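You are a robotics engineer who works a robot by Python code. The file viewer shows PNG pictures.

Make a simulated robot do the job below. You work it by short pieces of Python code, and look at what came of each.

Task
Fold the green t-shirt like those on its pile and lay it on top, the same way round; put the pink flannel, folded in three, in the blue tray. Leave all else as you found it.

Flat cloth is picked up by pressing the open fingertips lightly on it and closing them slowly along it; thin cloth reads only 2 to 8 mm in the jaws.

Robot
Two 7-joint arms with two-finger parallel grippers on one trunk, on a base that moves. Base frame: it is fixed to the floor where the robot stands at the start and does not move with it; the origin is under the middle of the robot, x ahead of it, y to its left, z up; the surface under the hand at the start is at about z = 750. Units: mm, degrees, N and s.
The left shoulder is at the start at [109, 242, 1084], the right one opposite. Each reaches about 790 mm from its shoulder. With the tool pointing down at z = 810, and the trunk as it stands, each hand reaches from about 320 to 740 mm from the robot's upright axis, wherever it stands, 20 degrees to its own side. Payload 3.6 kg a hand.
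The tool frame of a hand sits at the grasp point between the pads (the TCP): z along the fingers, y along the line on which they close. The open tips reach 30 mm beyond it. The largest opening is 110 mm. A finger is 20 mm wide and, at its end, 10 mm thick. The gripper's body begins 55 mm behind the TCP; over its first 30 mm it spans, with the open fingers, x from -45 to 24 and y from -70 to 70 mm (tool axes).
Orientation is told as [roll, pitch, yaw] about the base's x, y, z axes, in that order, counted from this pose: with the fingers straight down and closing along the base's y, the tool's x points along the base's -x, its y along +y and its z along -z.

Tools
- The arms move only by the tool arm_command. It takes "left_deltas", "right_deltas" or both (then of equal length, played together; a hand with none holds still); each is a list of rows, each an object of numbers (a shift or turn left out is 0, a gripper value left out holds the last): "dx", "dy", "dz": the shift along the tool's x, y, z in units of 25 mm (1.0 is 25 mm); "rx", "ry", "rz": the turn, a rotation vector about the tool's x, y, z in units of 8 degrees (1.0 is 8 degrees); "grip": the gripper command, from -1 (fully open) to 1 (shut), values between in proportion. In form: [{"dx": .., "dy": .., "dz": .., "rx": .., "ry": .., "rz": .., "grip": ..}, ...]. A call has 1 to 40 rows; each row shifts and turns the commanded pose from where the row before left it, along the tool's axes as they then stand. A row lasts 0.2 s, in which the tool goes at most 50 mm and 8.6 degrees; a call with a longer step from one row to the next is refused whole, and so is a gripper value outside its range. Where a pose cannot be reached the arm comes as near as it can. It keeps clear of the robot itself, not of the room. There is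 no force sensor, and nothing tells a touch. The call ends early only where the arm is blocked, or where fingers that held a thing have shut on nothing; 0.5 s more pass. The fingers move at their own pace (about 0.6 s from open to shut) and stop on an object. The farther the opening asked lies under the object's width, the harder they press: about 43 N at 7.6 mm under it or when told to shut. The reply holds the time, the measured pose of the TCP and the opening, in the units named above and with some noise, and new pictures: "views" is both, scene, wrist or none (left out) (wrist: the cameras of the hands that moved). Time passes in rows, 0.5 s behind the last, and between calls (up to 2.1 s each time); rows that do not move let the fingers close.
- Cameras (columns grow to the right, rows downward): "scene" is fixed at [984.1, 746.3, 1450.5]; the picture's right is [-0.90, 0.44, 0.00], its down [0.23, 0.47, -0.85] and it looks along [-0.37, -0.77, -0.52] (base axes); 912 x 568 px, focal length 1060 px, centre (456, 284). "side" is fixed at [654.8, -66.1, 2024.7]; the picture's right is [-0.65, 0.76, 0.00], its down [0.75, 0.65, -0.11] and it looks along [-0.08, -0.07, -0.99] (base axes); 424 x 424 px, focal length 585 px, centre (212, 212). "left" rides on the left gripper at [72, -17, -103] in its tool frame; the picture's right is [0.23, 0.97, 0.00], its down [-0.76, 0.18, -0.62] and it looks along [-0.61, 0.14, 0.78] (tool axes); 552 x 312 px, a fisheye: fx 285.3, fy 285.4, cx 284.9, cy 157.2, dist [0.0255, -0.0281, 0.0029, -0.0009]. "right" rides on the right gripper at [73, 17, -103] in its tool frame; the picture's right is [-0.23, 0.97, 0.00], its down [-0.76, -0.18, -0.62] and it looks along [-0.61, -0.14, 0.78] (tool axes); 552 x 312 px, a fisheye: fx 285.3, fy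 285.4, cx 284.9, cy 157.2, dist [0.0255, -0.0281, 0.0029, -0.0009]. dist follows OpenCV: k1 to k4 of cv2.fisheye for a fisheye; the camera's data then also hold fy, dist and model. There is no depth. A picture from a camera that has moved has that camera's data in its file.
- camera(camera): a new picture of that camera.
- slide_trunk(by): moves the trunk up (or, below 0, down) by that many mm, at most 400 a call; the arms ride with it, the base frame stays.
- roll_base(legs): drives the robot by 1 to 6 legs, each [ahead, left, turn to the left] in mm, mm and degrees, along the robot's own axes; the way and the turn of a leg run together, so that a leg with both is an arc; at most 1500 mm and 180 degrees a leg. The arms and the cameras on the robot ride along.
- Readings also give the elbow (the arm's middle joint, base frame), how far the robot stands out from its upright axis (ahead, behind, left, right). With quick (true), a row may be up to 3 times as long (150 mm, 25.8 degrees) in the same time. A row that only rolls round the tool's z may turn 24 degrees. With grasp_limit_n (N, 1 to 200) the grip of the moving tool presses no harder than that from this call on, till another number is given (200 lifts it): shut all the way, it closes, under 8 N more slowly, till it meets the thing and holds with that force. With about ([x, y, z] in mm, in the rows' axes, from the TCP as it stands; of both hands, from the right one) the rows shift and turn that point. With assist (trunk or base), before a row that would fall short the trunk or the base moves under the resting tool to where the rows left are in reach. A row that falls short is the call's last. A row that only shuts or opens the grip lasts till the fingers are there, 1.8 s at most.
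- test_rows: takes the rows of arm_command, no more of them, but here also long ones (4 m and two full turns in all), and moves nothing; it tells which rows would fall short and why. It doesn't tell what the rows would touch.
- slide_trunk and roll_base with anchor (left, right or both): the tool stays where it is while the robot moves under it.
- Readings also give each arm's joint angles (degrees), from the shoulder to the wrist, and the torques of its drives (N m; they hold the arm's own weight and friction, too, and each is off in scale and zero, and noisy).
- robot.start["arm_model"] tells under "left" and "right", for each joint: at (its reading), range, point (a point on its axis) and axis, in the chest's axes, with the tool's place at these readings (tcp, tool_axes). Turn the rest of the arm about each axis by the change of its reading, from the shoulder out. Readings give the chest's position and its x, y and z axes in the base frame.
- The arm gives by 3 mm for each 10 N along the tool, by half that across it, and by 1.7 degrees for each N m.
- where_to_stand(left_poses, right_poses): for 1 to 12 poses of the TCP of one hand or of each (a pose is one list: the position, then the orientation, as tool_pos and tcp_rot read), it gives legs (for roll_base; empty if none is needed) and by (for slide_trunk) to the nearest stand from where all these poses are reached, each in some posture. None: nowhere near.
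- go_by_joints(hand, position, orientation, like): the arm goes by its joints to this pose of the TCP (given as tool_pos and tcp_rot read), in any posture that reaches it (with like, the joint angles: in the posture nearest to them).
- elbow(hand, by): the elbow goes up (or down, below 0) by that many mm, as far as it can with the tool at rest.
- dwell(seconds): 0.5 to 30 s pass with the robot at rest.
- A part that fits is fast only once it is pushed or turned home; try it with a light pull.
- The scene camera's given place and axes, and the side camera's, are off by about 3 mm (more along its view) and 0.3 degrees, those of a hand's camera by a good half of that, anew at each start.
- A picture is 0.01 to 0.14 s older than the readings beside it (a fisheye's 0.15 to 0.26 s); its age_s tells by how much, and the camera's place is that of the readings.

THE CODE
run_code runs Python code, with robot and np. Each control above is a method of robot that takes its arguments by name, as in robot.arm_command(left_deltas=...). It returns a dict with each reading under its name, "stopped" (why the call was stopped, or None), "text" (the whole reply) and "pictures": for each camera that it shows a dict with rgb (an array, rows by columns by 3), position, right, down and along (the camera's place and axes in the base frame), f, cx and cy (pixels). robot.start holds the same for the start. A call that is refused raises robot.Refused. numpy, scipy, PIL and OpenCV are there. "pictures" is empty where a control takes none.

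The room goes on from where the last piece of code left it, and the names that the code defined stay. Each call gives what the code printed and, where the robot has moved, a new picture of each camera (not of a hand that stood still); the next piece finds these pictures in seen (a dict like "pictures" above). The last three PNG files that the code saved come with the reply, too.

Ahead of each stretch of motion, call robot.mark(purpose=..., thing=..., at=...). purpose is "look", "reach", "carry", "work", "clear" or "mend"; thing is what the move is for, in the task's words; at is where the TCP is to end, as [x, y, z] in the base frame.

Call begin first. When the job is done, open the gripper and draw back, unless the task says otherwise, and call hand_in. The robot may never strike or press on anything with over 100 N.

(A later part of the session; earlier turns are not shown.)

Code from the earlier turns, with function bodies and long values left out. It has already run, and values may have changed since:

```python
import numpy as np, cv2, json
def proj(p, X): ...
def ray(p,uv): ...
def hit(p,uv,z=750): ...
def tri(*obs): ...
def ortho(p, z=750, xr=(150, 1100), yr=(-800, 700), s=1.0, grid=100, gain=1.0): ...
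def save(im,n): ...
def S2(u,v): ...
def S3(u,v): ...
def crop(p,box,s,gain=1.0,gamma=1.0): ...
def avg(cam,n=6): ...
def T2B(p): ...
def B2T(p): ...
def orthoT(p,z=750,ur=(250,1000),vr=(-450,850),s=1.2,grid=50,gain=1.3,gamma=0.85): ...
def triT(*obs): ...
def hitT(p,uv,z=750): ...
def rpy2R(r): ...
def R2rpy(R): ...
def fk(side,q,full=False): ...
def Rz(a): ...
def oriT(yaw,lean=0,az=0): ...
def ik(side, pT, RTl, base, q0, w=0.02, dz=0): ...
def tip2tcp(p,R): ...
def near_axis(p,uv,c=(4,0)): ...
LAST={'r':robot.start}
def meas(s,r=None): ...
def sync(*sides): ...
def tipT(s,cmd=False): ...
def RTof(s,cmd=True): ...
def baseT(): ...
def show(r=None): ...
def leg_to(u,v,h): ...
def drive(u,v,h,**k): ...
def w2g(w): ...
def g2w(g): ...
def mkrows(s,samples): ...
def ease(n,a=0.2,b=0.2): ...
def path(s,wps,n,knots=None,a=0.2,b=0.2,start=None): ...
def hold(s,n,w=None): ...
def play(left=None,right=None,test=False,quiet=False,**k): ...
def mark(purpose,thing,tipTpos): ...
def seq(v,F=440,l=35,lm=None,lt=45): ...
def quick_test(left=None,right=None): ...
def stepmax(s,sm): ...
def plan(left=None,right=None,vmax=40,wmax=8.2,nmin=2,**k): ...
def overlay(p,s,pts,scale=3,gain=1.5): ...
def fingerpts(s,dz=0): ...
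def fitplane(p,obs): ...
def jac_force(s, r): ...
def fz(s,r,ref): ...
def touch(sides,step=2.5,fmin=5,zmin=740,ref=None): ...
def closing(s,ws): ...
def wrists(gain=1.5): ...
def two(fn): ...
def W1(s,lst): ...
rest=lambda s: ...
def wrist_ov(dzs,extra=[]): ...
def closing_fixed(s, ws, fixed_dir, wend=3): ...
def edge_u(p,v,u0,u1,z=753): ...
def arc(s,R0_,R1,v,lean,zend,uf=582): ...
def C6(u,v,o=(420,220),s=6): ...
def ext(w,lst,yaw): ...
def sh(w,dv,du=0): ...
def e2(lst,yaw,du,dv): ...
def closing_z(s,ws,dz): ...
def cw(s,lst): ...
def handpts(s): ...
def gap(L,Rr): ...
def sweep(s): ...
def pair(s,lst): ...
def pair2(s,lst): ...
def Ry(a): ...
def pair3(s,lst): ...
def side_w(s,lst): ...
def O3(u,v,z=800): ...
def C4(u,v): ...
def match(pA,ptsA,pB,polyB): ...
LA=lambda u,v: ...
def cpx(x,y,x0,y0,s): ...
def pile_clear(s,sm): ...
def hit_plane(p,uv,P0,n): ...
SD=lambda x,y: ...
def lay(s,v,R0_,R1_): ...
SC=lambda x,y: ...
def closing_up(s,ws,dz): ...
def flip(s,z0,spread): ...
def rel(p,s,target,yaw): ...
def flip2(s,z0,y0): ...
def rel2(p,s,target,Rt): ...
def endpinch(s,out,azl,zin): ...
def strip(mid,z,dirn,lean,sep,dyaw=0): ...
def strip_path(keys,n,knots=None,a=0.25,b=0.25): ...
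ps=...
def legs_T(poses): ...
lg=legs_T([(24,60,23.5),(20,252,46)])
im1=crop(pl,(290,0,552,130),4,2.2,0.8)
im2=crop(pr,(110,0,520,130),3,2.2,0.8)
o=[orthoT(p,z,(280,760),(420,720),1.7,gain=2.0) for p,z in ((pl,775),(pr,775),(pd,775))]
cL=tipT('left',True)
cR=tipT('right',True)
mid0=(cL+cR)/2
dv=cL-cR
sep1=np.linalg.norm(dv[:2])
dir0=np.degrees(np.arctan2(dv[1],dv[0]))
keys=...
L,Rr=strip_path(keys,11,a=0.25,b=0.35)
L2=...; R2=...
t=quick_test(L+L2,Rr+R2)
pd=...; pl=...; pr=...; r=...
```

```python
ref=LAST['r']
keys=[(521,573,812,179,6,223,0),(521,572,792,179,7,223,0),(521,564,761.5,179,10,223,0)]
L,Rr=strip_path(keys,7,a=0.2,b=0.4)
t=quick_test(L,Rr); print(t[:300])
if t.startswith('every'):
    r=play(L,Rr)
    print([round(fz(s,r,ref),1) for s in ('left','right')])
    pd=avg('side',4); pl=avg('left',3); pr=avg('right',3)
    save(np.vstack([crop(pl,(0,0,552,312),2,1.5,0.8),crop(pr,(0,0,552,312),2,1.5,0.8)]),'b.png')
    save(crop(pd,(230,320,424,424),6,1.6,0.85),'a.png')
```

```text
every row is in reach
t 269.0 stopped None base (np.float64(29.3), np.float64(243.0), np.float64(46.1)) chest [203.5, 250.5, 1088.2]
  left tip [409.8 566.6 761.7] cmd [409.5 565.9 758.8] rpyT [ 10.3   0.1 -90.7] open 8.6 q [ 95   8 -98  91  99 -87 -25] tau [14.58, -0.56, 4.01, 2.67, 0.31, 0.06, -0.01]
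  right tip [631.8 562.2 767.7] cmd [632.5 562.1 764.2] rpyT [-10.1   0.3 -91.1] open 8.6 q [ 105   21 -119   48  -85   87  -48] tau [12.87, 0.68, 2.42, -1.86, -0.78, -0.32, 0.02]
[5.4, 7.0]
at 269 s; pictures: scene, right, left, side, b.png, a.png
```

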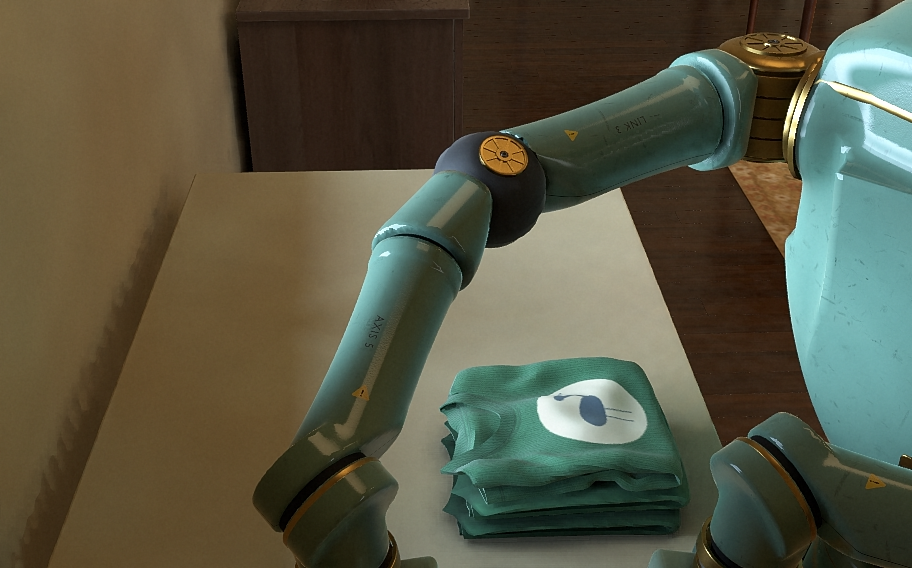

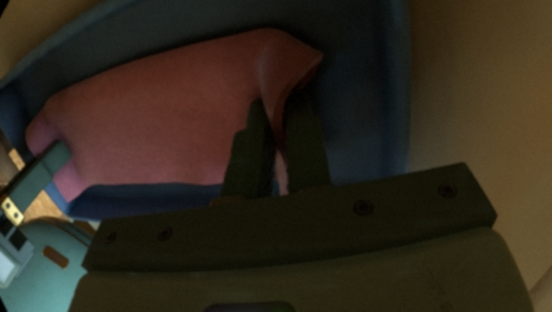

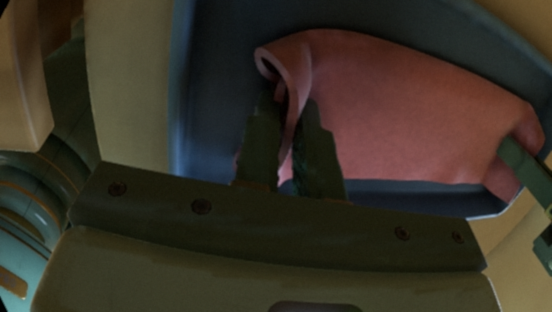

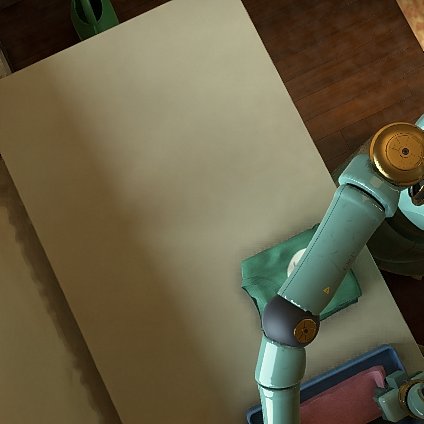

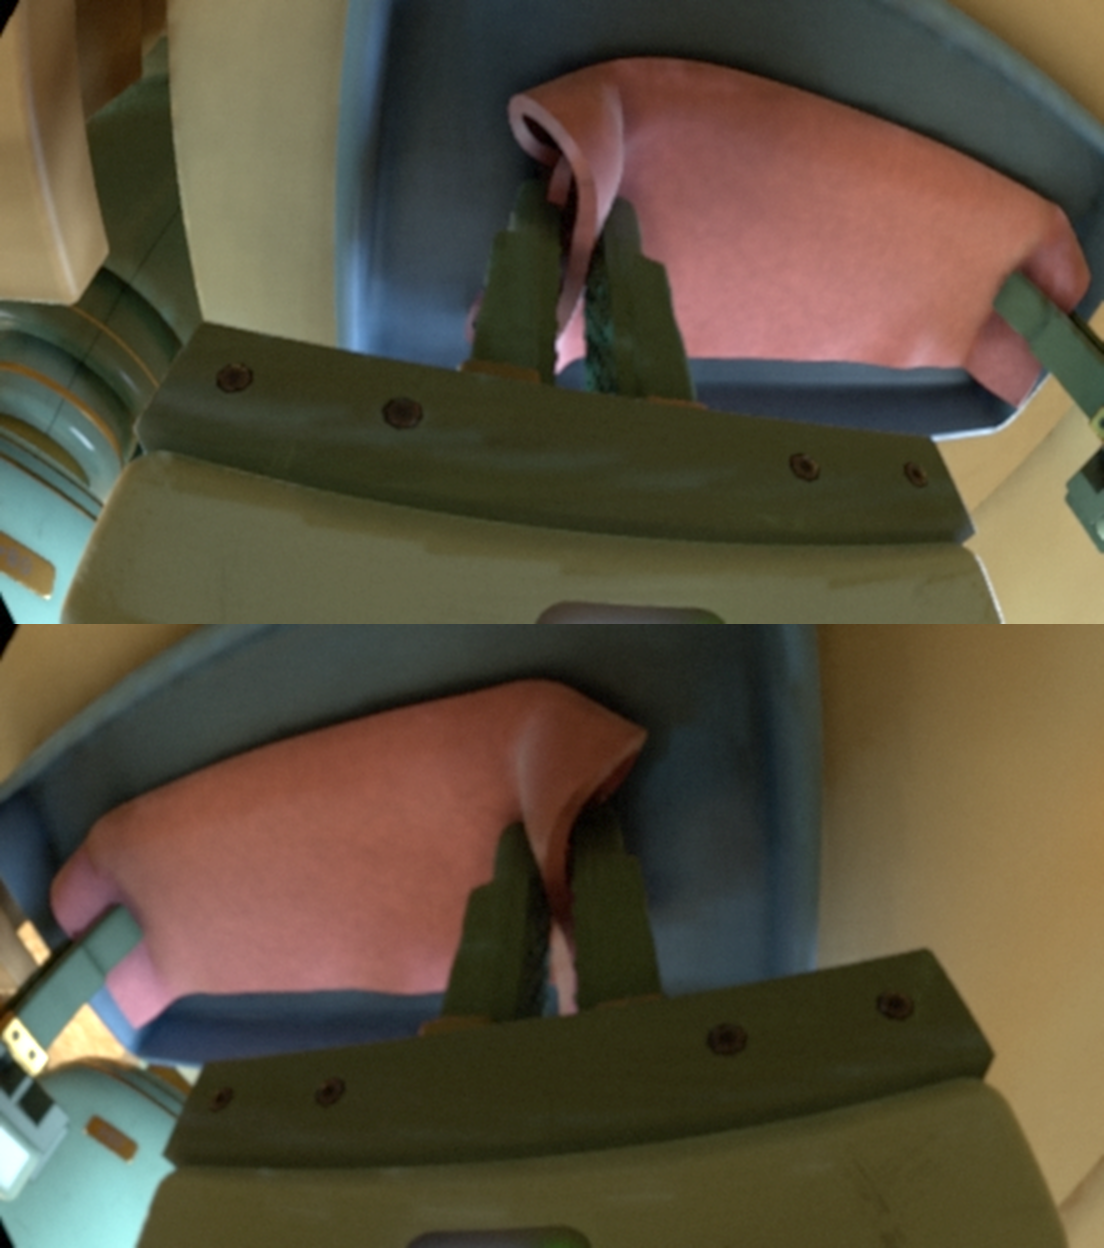

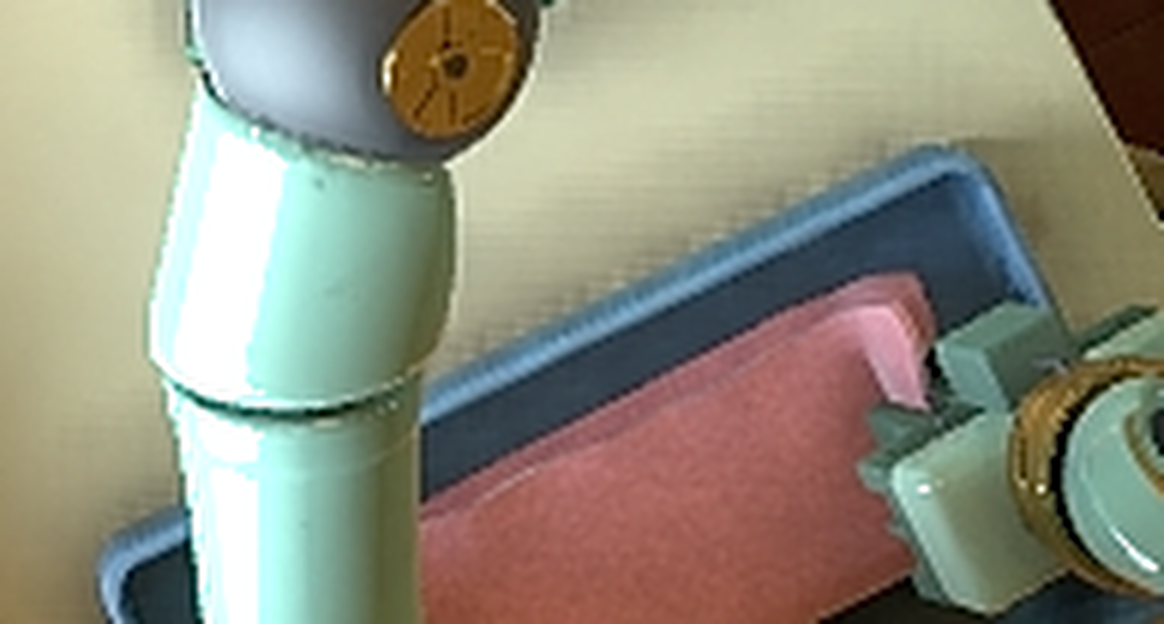

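```python
rows=[]
for w,c,z,l in [(14,None,764,9),(22,15,765.5,7),(30,23,766.5,5),(34,30,767,4),(34,34,767,4)]:
    a,b_=strip((521,564),z,179,l,223+(w-8.6)); rows.append(((a[0],a[1],c),(b_[0],b_[1],c)))
L=[x[0] for x in rows]; Rr=[x[1] for x in rows]
t=quick_test(L,Rr); print(t[:300])
if t.startswith('every'):
    mark('clear','pink flannel',Rr[-1][0])
    r=play(L,Rr,grasp_limit_n=200)
    pd=avg('side',4); pl=avg('left',3); pr=avg('right',3)
    save(np.vstack([crop(pl,(0,0,552,312),2,1.8,0.8),crop(pr,(0,0,552,312),2,1.8,0.8)]),'b.png')
    save(crop(pd,(230,320,424,424),6,1.6,0.85),'a.png')
```

```text
every row is in reach
t 270.1 stopped None base (np.float64(29.4), np.float64(242.9), np.float64(46.1)) chest [204.6, 250.6, 1088.0]
  left tip [397.6 566.3 764.5] cmd [396.8 566.2 764.3] rpyT [  4.2   0.1 -90.8] open 34.0 q [ 97   6 -99  89 107 -92 -25] tau [17.67, -1.17, 5.74, 1.73, -0.06, -0.07, -0.11]
  right tip [645.4 561.1 769.8] cmd [645.2 561.8 769.7] rpyT [ -4.1   0.  -90.9] open 34.3 q [ 107   22 -121   52  -88   83  -42] tau [15.29, -0.47, 5.18, -2.04, -0.18, 0.0, 0.07]
at 270 s; pictures: scene, right, left, side, b.png, a.png
```

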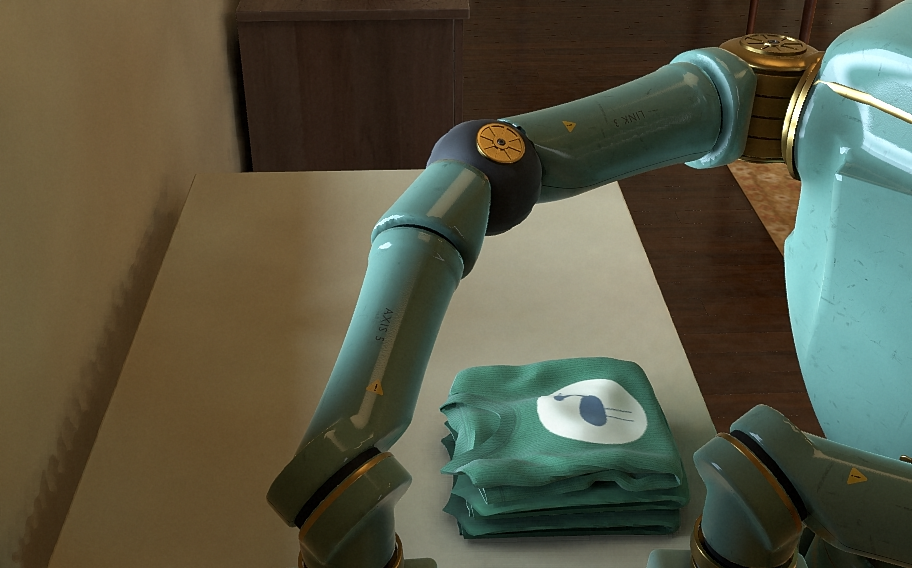

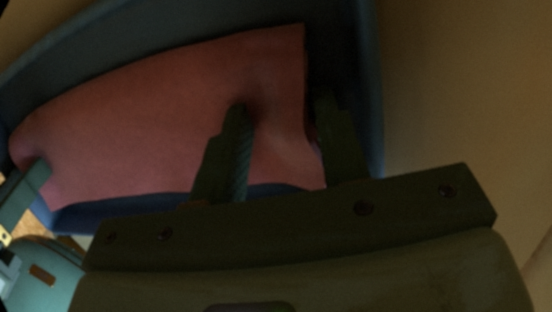

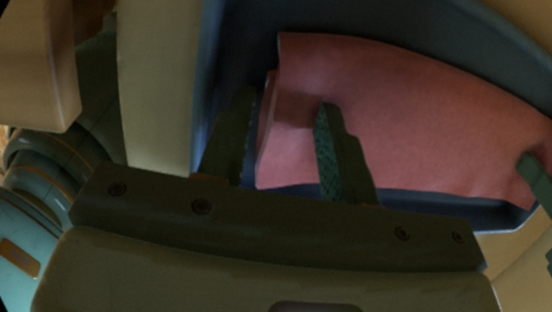

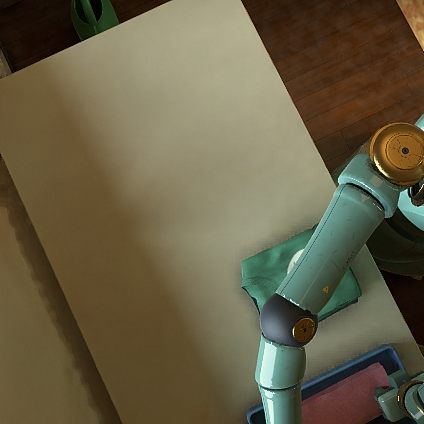

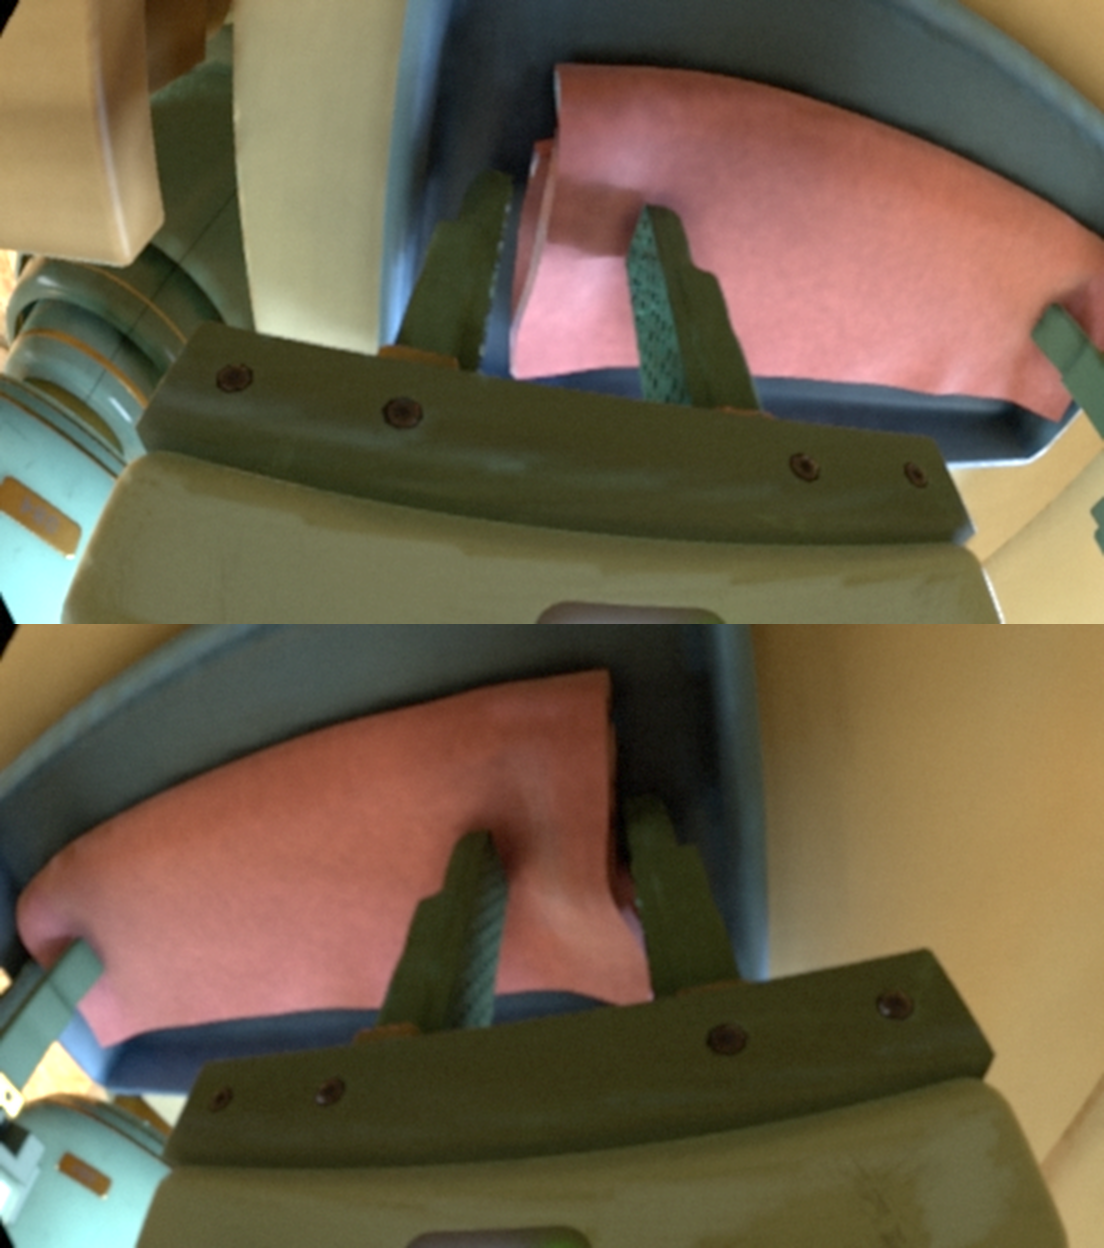

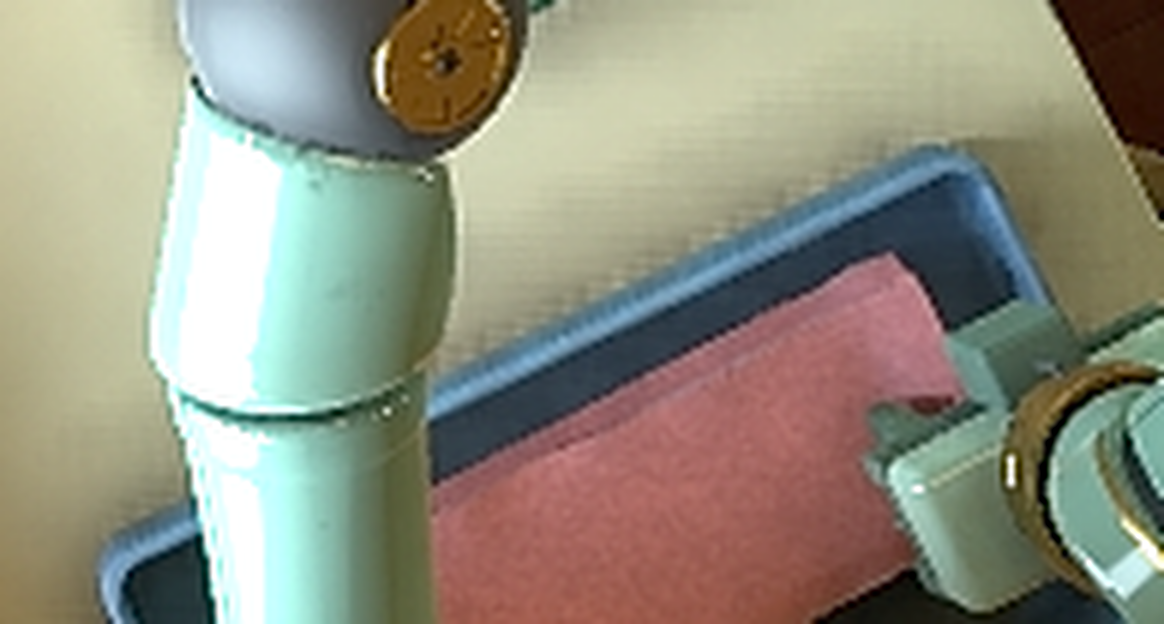

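```python
pL=tipT('left',True); pR=tipT('right',True)
L,Rr=plan([(pL+[1,0,35],oriT(-91,2,-1),None),(pL+[-6,-6,105],oriT(-91,0,0),50)],[(pR+[-1,0,35],oriT(-91,2,179),None),(pR+[-10,-16,105],oriT(-91,0,0),50)],vmax=28,a=0.35,b=0.3)
t=quick_test(L,Rr); print(t[:300],gap(L,Rr))
if t.startswith('every'):
    mark('clear','pink flannel',Rr[-1][0])
    r=play(L,Rr)
    pd=avg('side',6); pl=avg('left',5); pr=avg('right',5)
    save(np.vstack([crop(pl,(0,0,552,312),2,1.8,0.8),crop(pr,(0,0,552,312),2,1.8,0.8)]),'b.png')
    save(crop(pd,(230,320,424,424),6,1.6,0.85),'a.png')
    save(np.hstack([orthoT(p,772,(320,720),(450,690),2.0,gain=2.0) for p in (pl,pr,pd)]),'c.png')
```

```text
every row is in reach [120, 115, 111, 108, 105, 105]
t 272.0 stopped None base (np.float64(29.4), np.float64(242.9), np.float64(46.1)) chest [204.8, 250.6, 1088.0]
  left tip [391.3 560.5 870. ] cmd [390.8 560.2 869.3] rpyT [  0.2   0.3 -90.9] open 50.2 q [ 110    4  -96   90  128 -102  -21] tau [17.77, 0.44, 6.1, 0.19, -0.08, -0.04, -0.08]
  right tip [635.6 545.3 874.8] cmd [635.2 545.8 874.7] rpyT [ -0.1   0.  -90.9] open 50.2 q [ 123   28 -122   69  -92   89  -36] tau [14.38, -1.17, 6.88, -2.36, -0.04, 0.03, 0.03]
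at 272 s; pictures: scene, right, left, side, b.png, a.png, c.png
```

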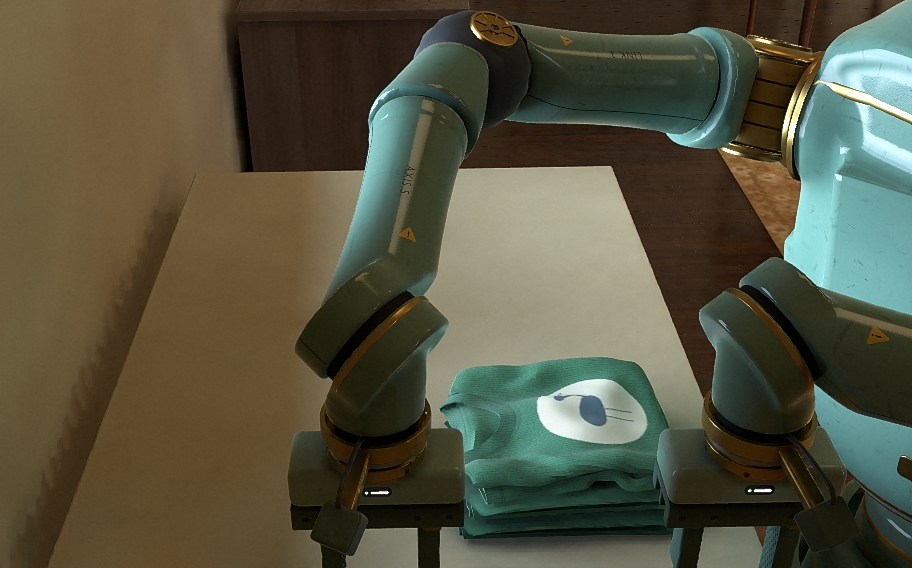

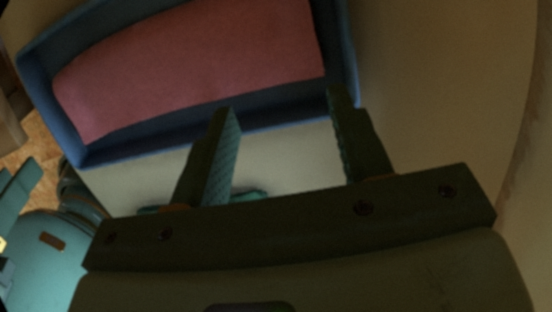

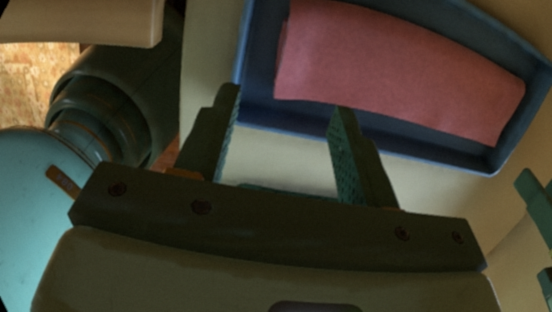

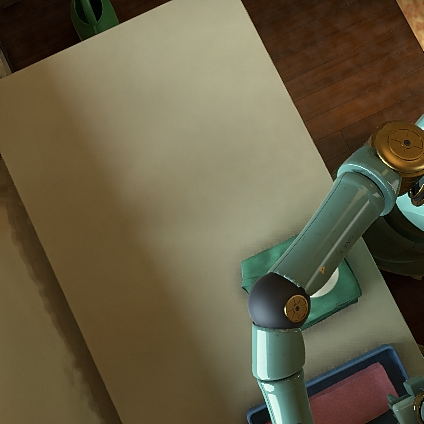

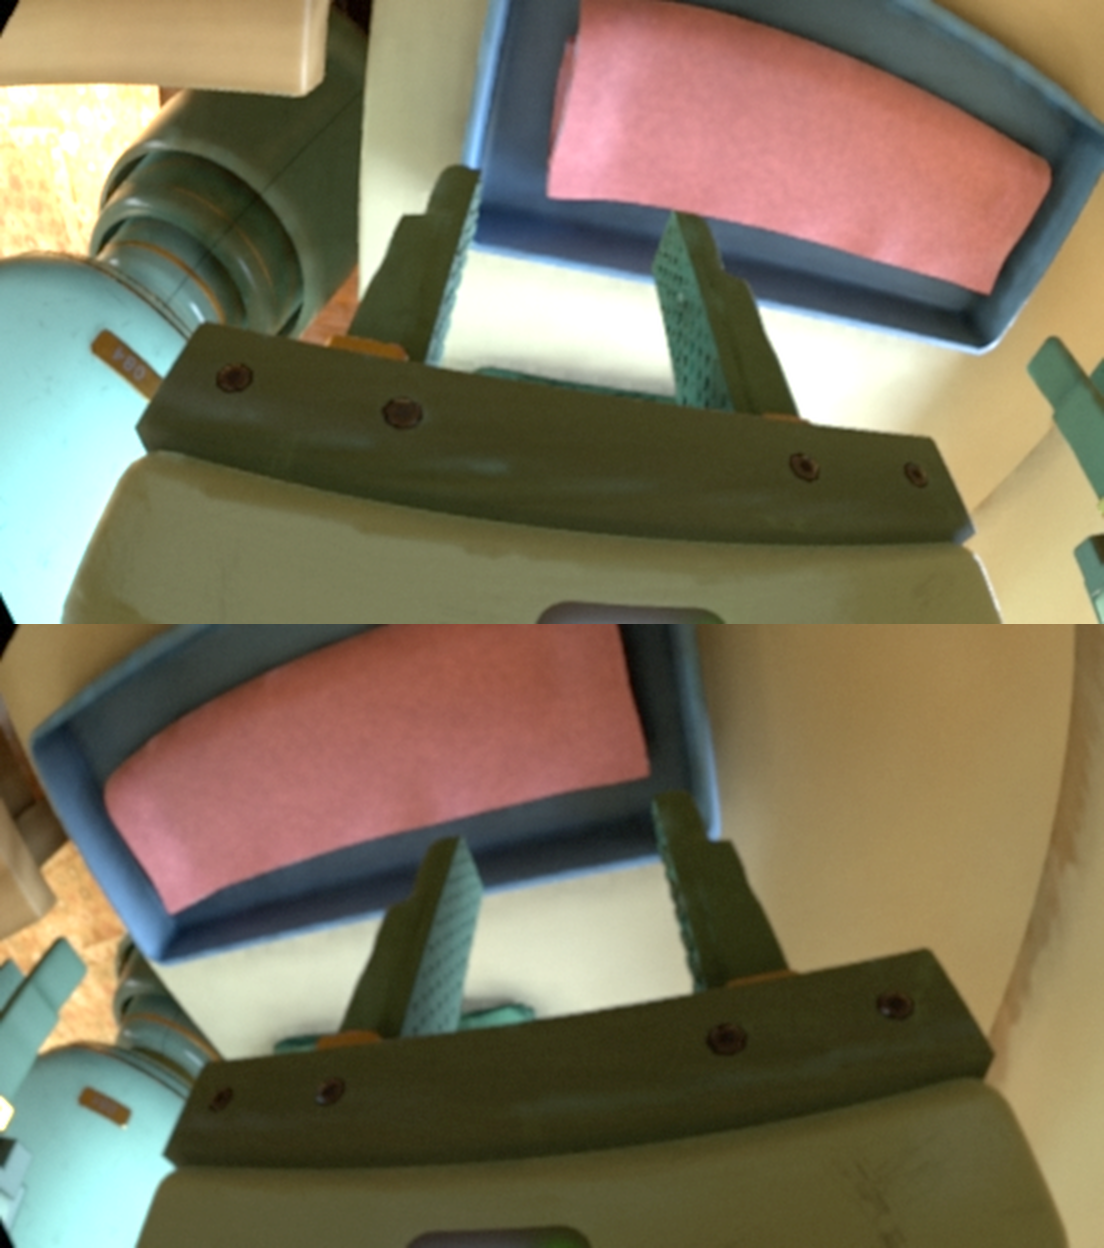

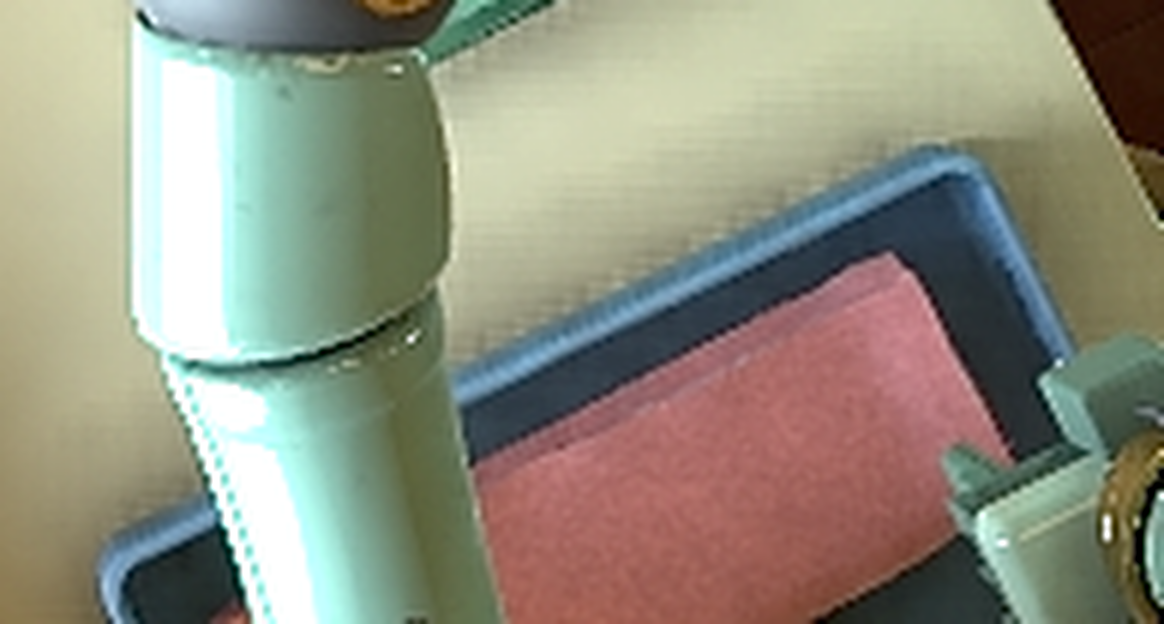

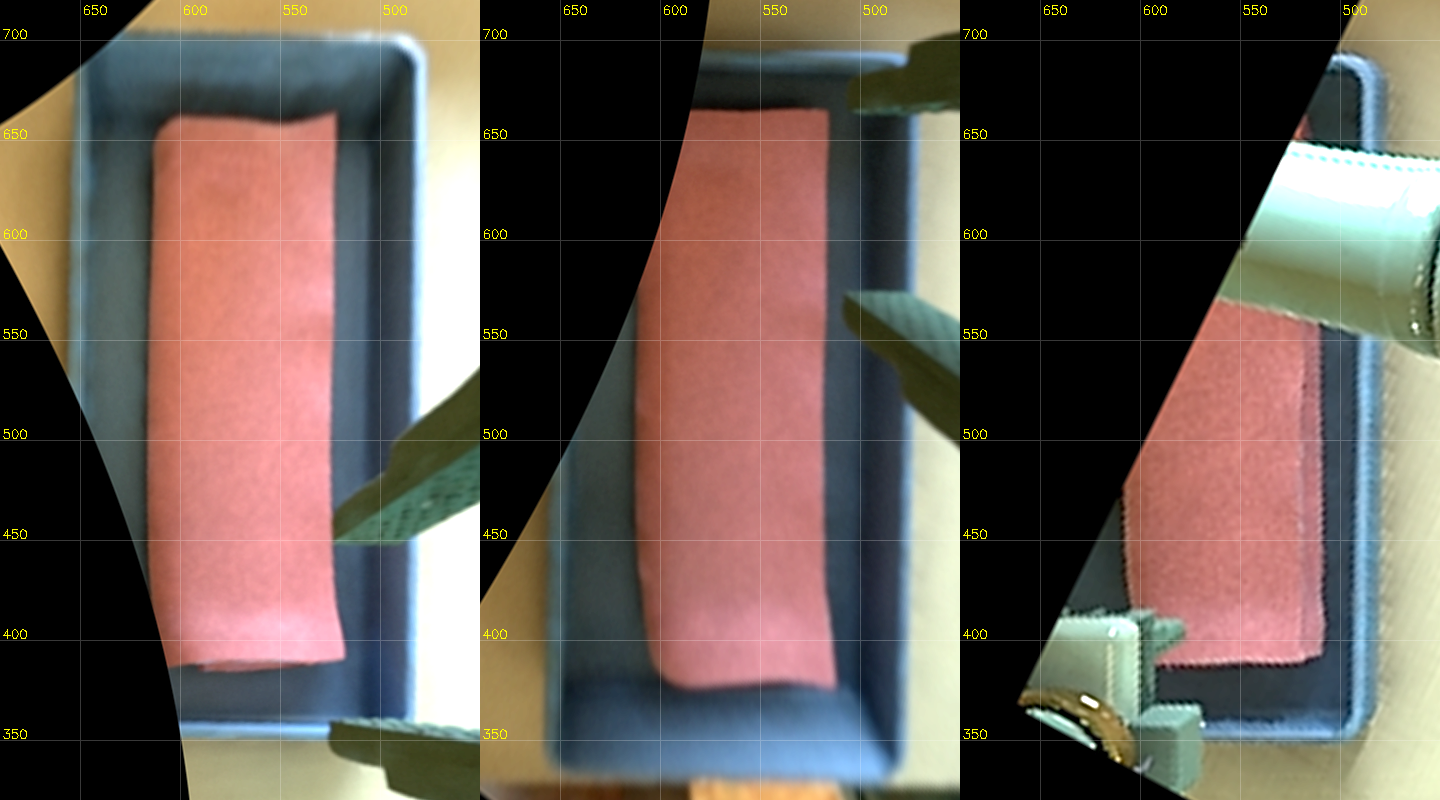

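```python
L,Rr=plan([(np.array([290,560,975.]),oriT(-70,0,0),110)],[(np.array([500,470,985.]),oriT(-90,0,0),110)],vmax=36,a=0.3,b=0.35)
t=quick_test(L,Rr); print(t[:300],gap(L,Rr))
if t.startswith('every') and min(gap(L,Rr))>25:
    mark('clear','pink flannel',Rr[-1][0])
    r=play(L,Rr)
    ps=avg('scene',6); pd=avg('side',6); pl=avg('left',4); pr=avg('right',4)
    save(np.vstack([crop(pl,(0,0,552,312),2,1.5,0.8),crop(pr,(0,0,552,312),2,1.5,0.8)]),'b.png')
    save(crop(pd,(200,200,424,424),4.5,1.4,0.85),'a.png')
    save(crop(ps,(400,320,740,568),3,1.4,0.85),'c.png')
```

```text
every row is in reach [102, 96, 88, 80, 74, 73, 74, 76]
t 274.2 stopped None base (np.float64(29.4), np.float64(242.9), np.float64(46.1)) chest [204.4, 250.4, 1088.9]
  left tip [290.4 559.2 975. ] cmd [290. 560. 975.] rpyT [  0.    0.1 -70. ] open 109.9 q [ 130   19  -96  112  145 -101    6] tau [15.02, 0.84, 5.33, -1.62, -0.06, -0.05, -0.13]
  right tip [500.2 468.8 985. ] cmd [500. 470. 985.] rpyT [  0.1   0.  -90. ] open 109.9 q [ 144   39 -119  108  -91   97  -14] tau [10.32, -1.92, 7.19, -2.27, -0.16, -0.01, 0.06]
at 274 s; pictures: scene, right, left, side, b.png, a.png, c.png
```

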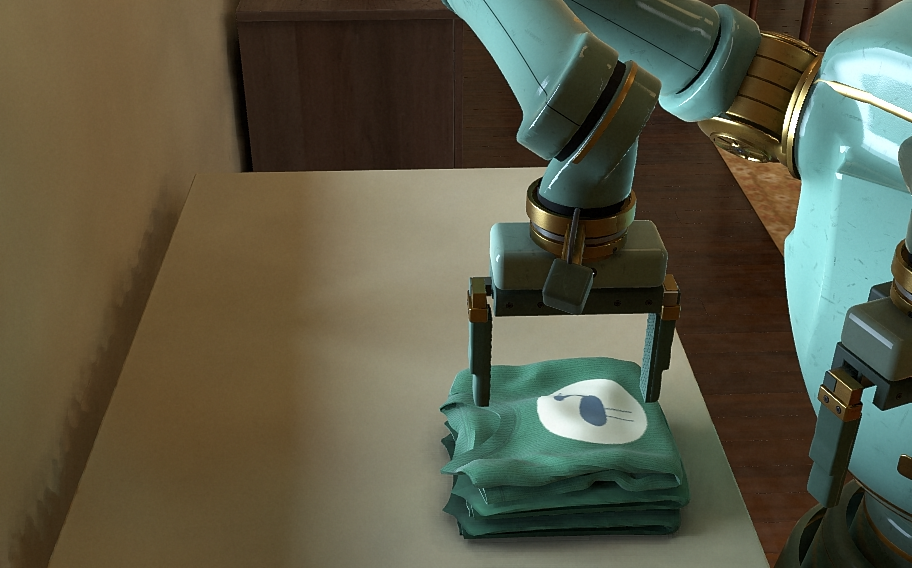

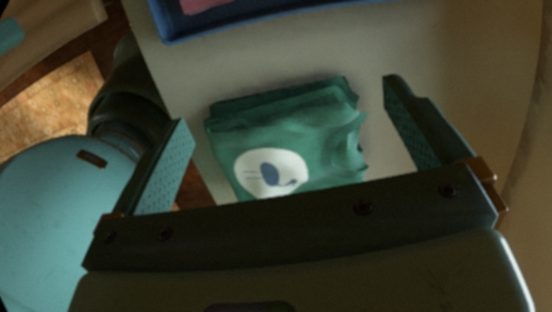

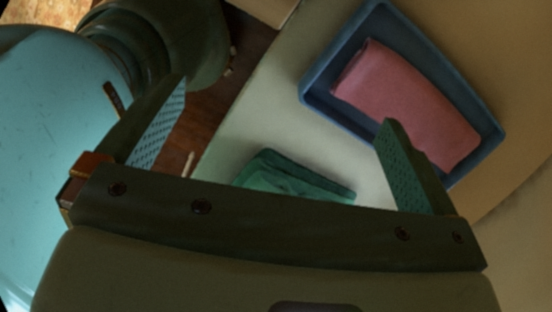

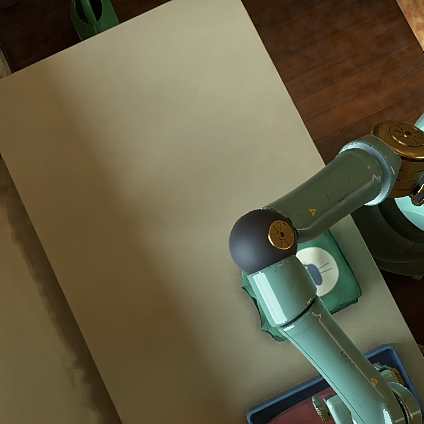

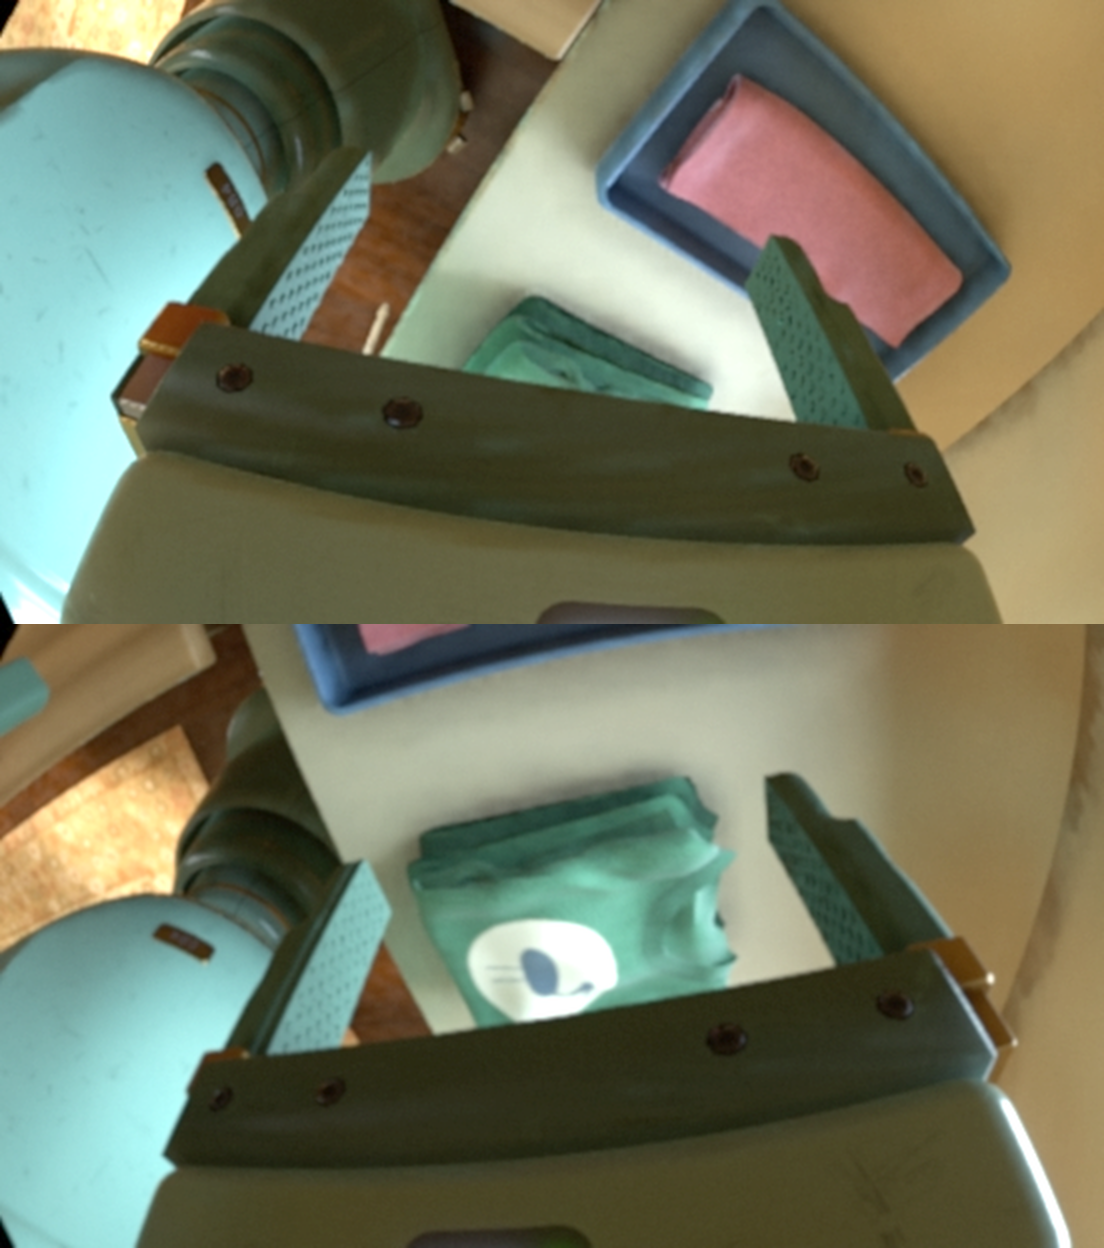

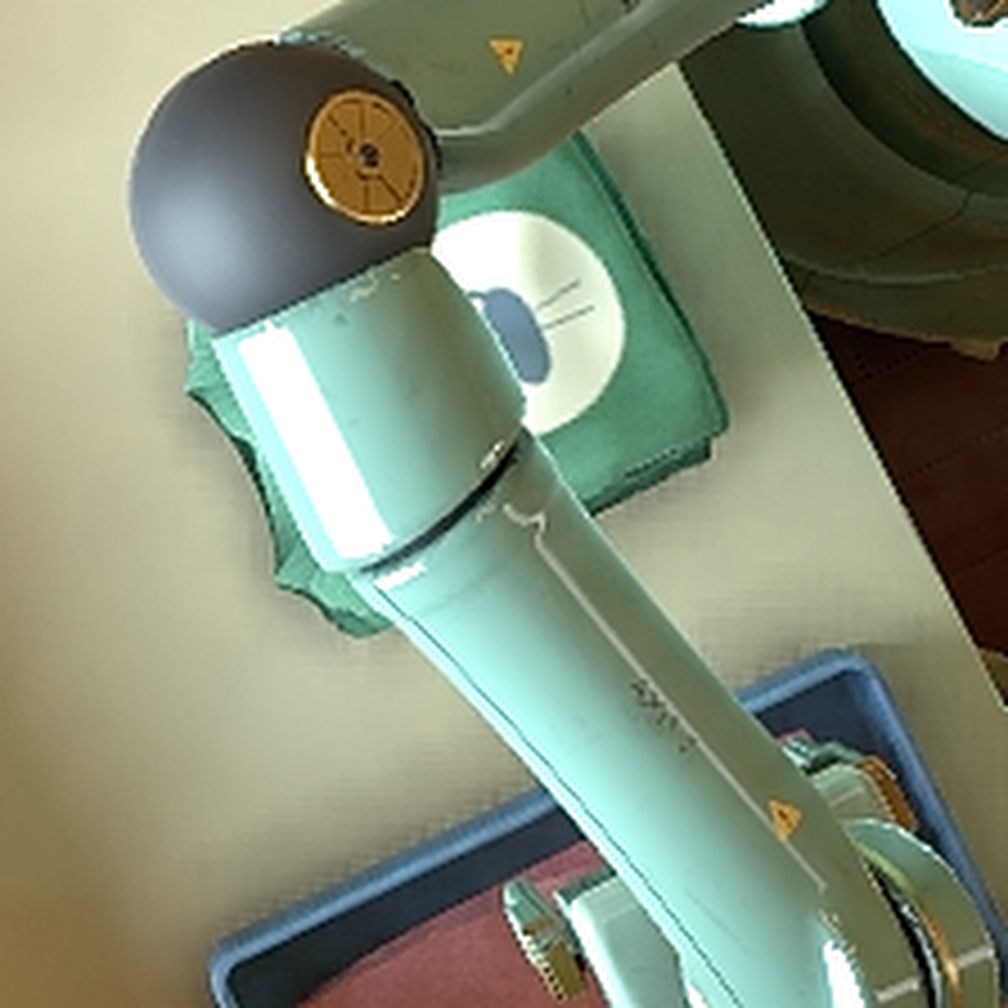

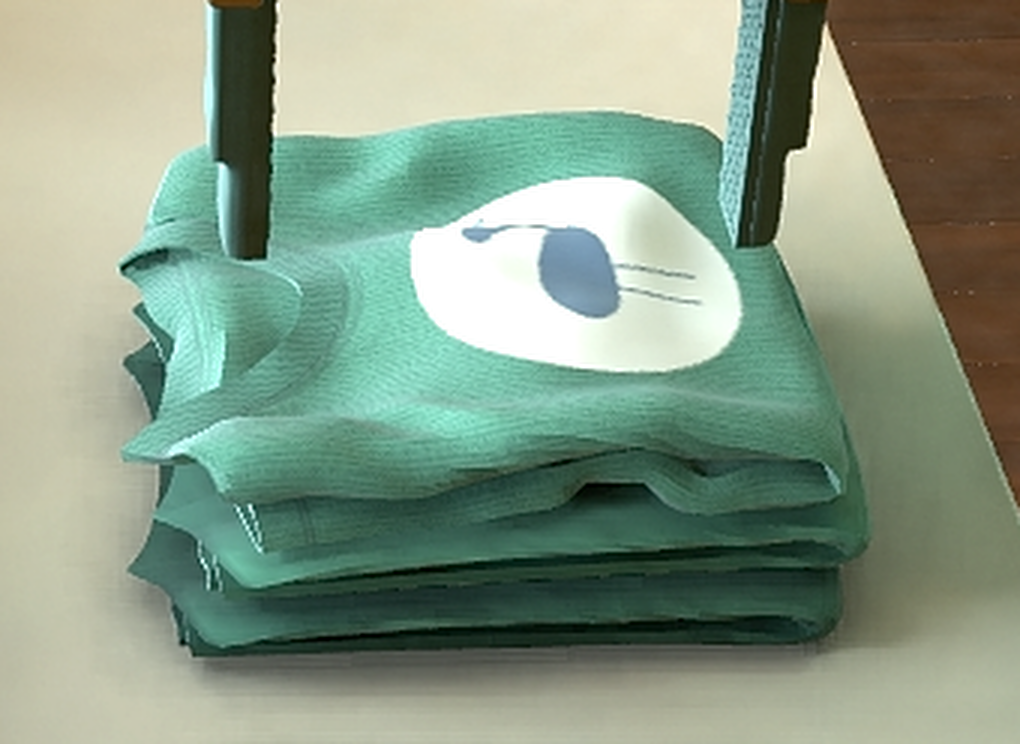

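Request:
hand_in()

```text
Handed in.
```

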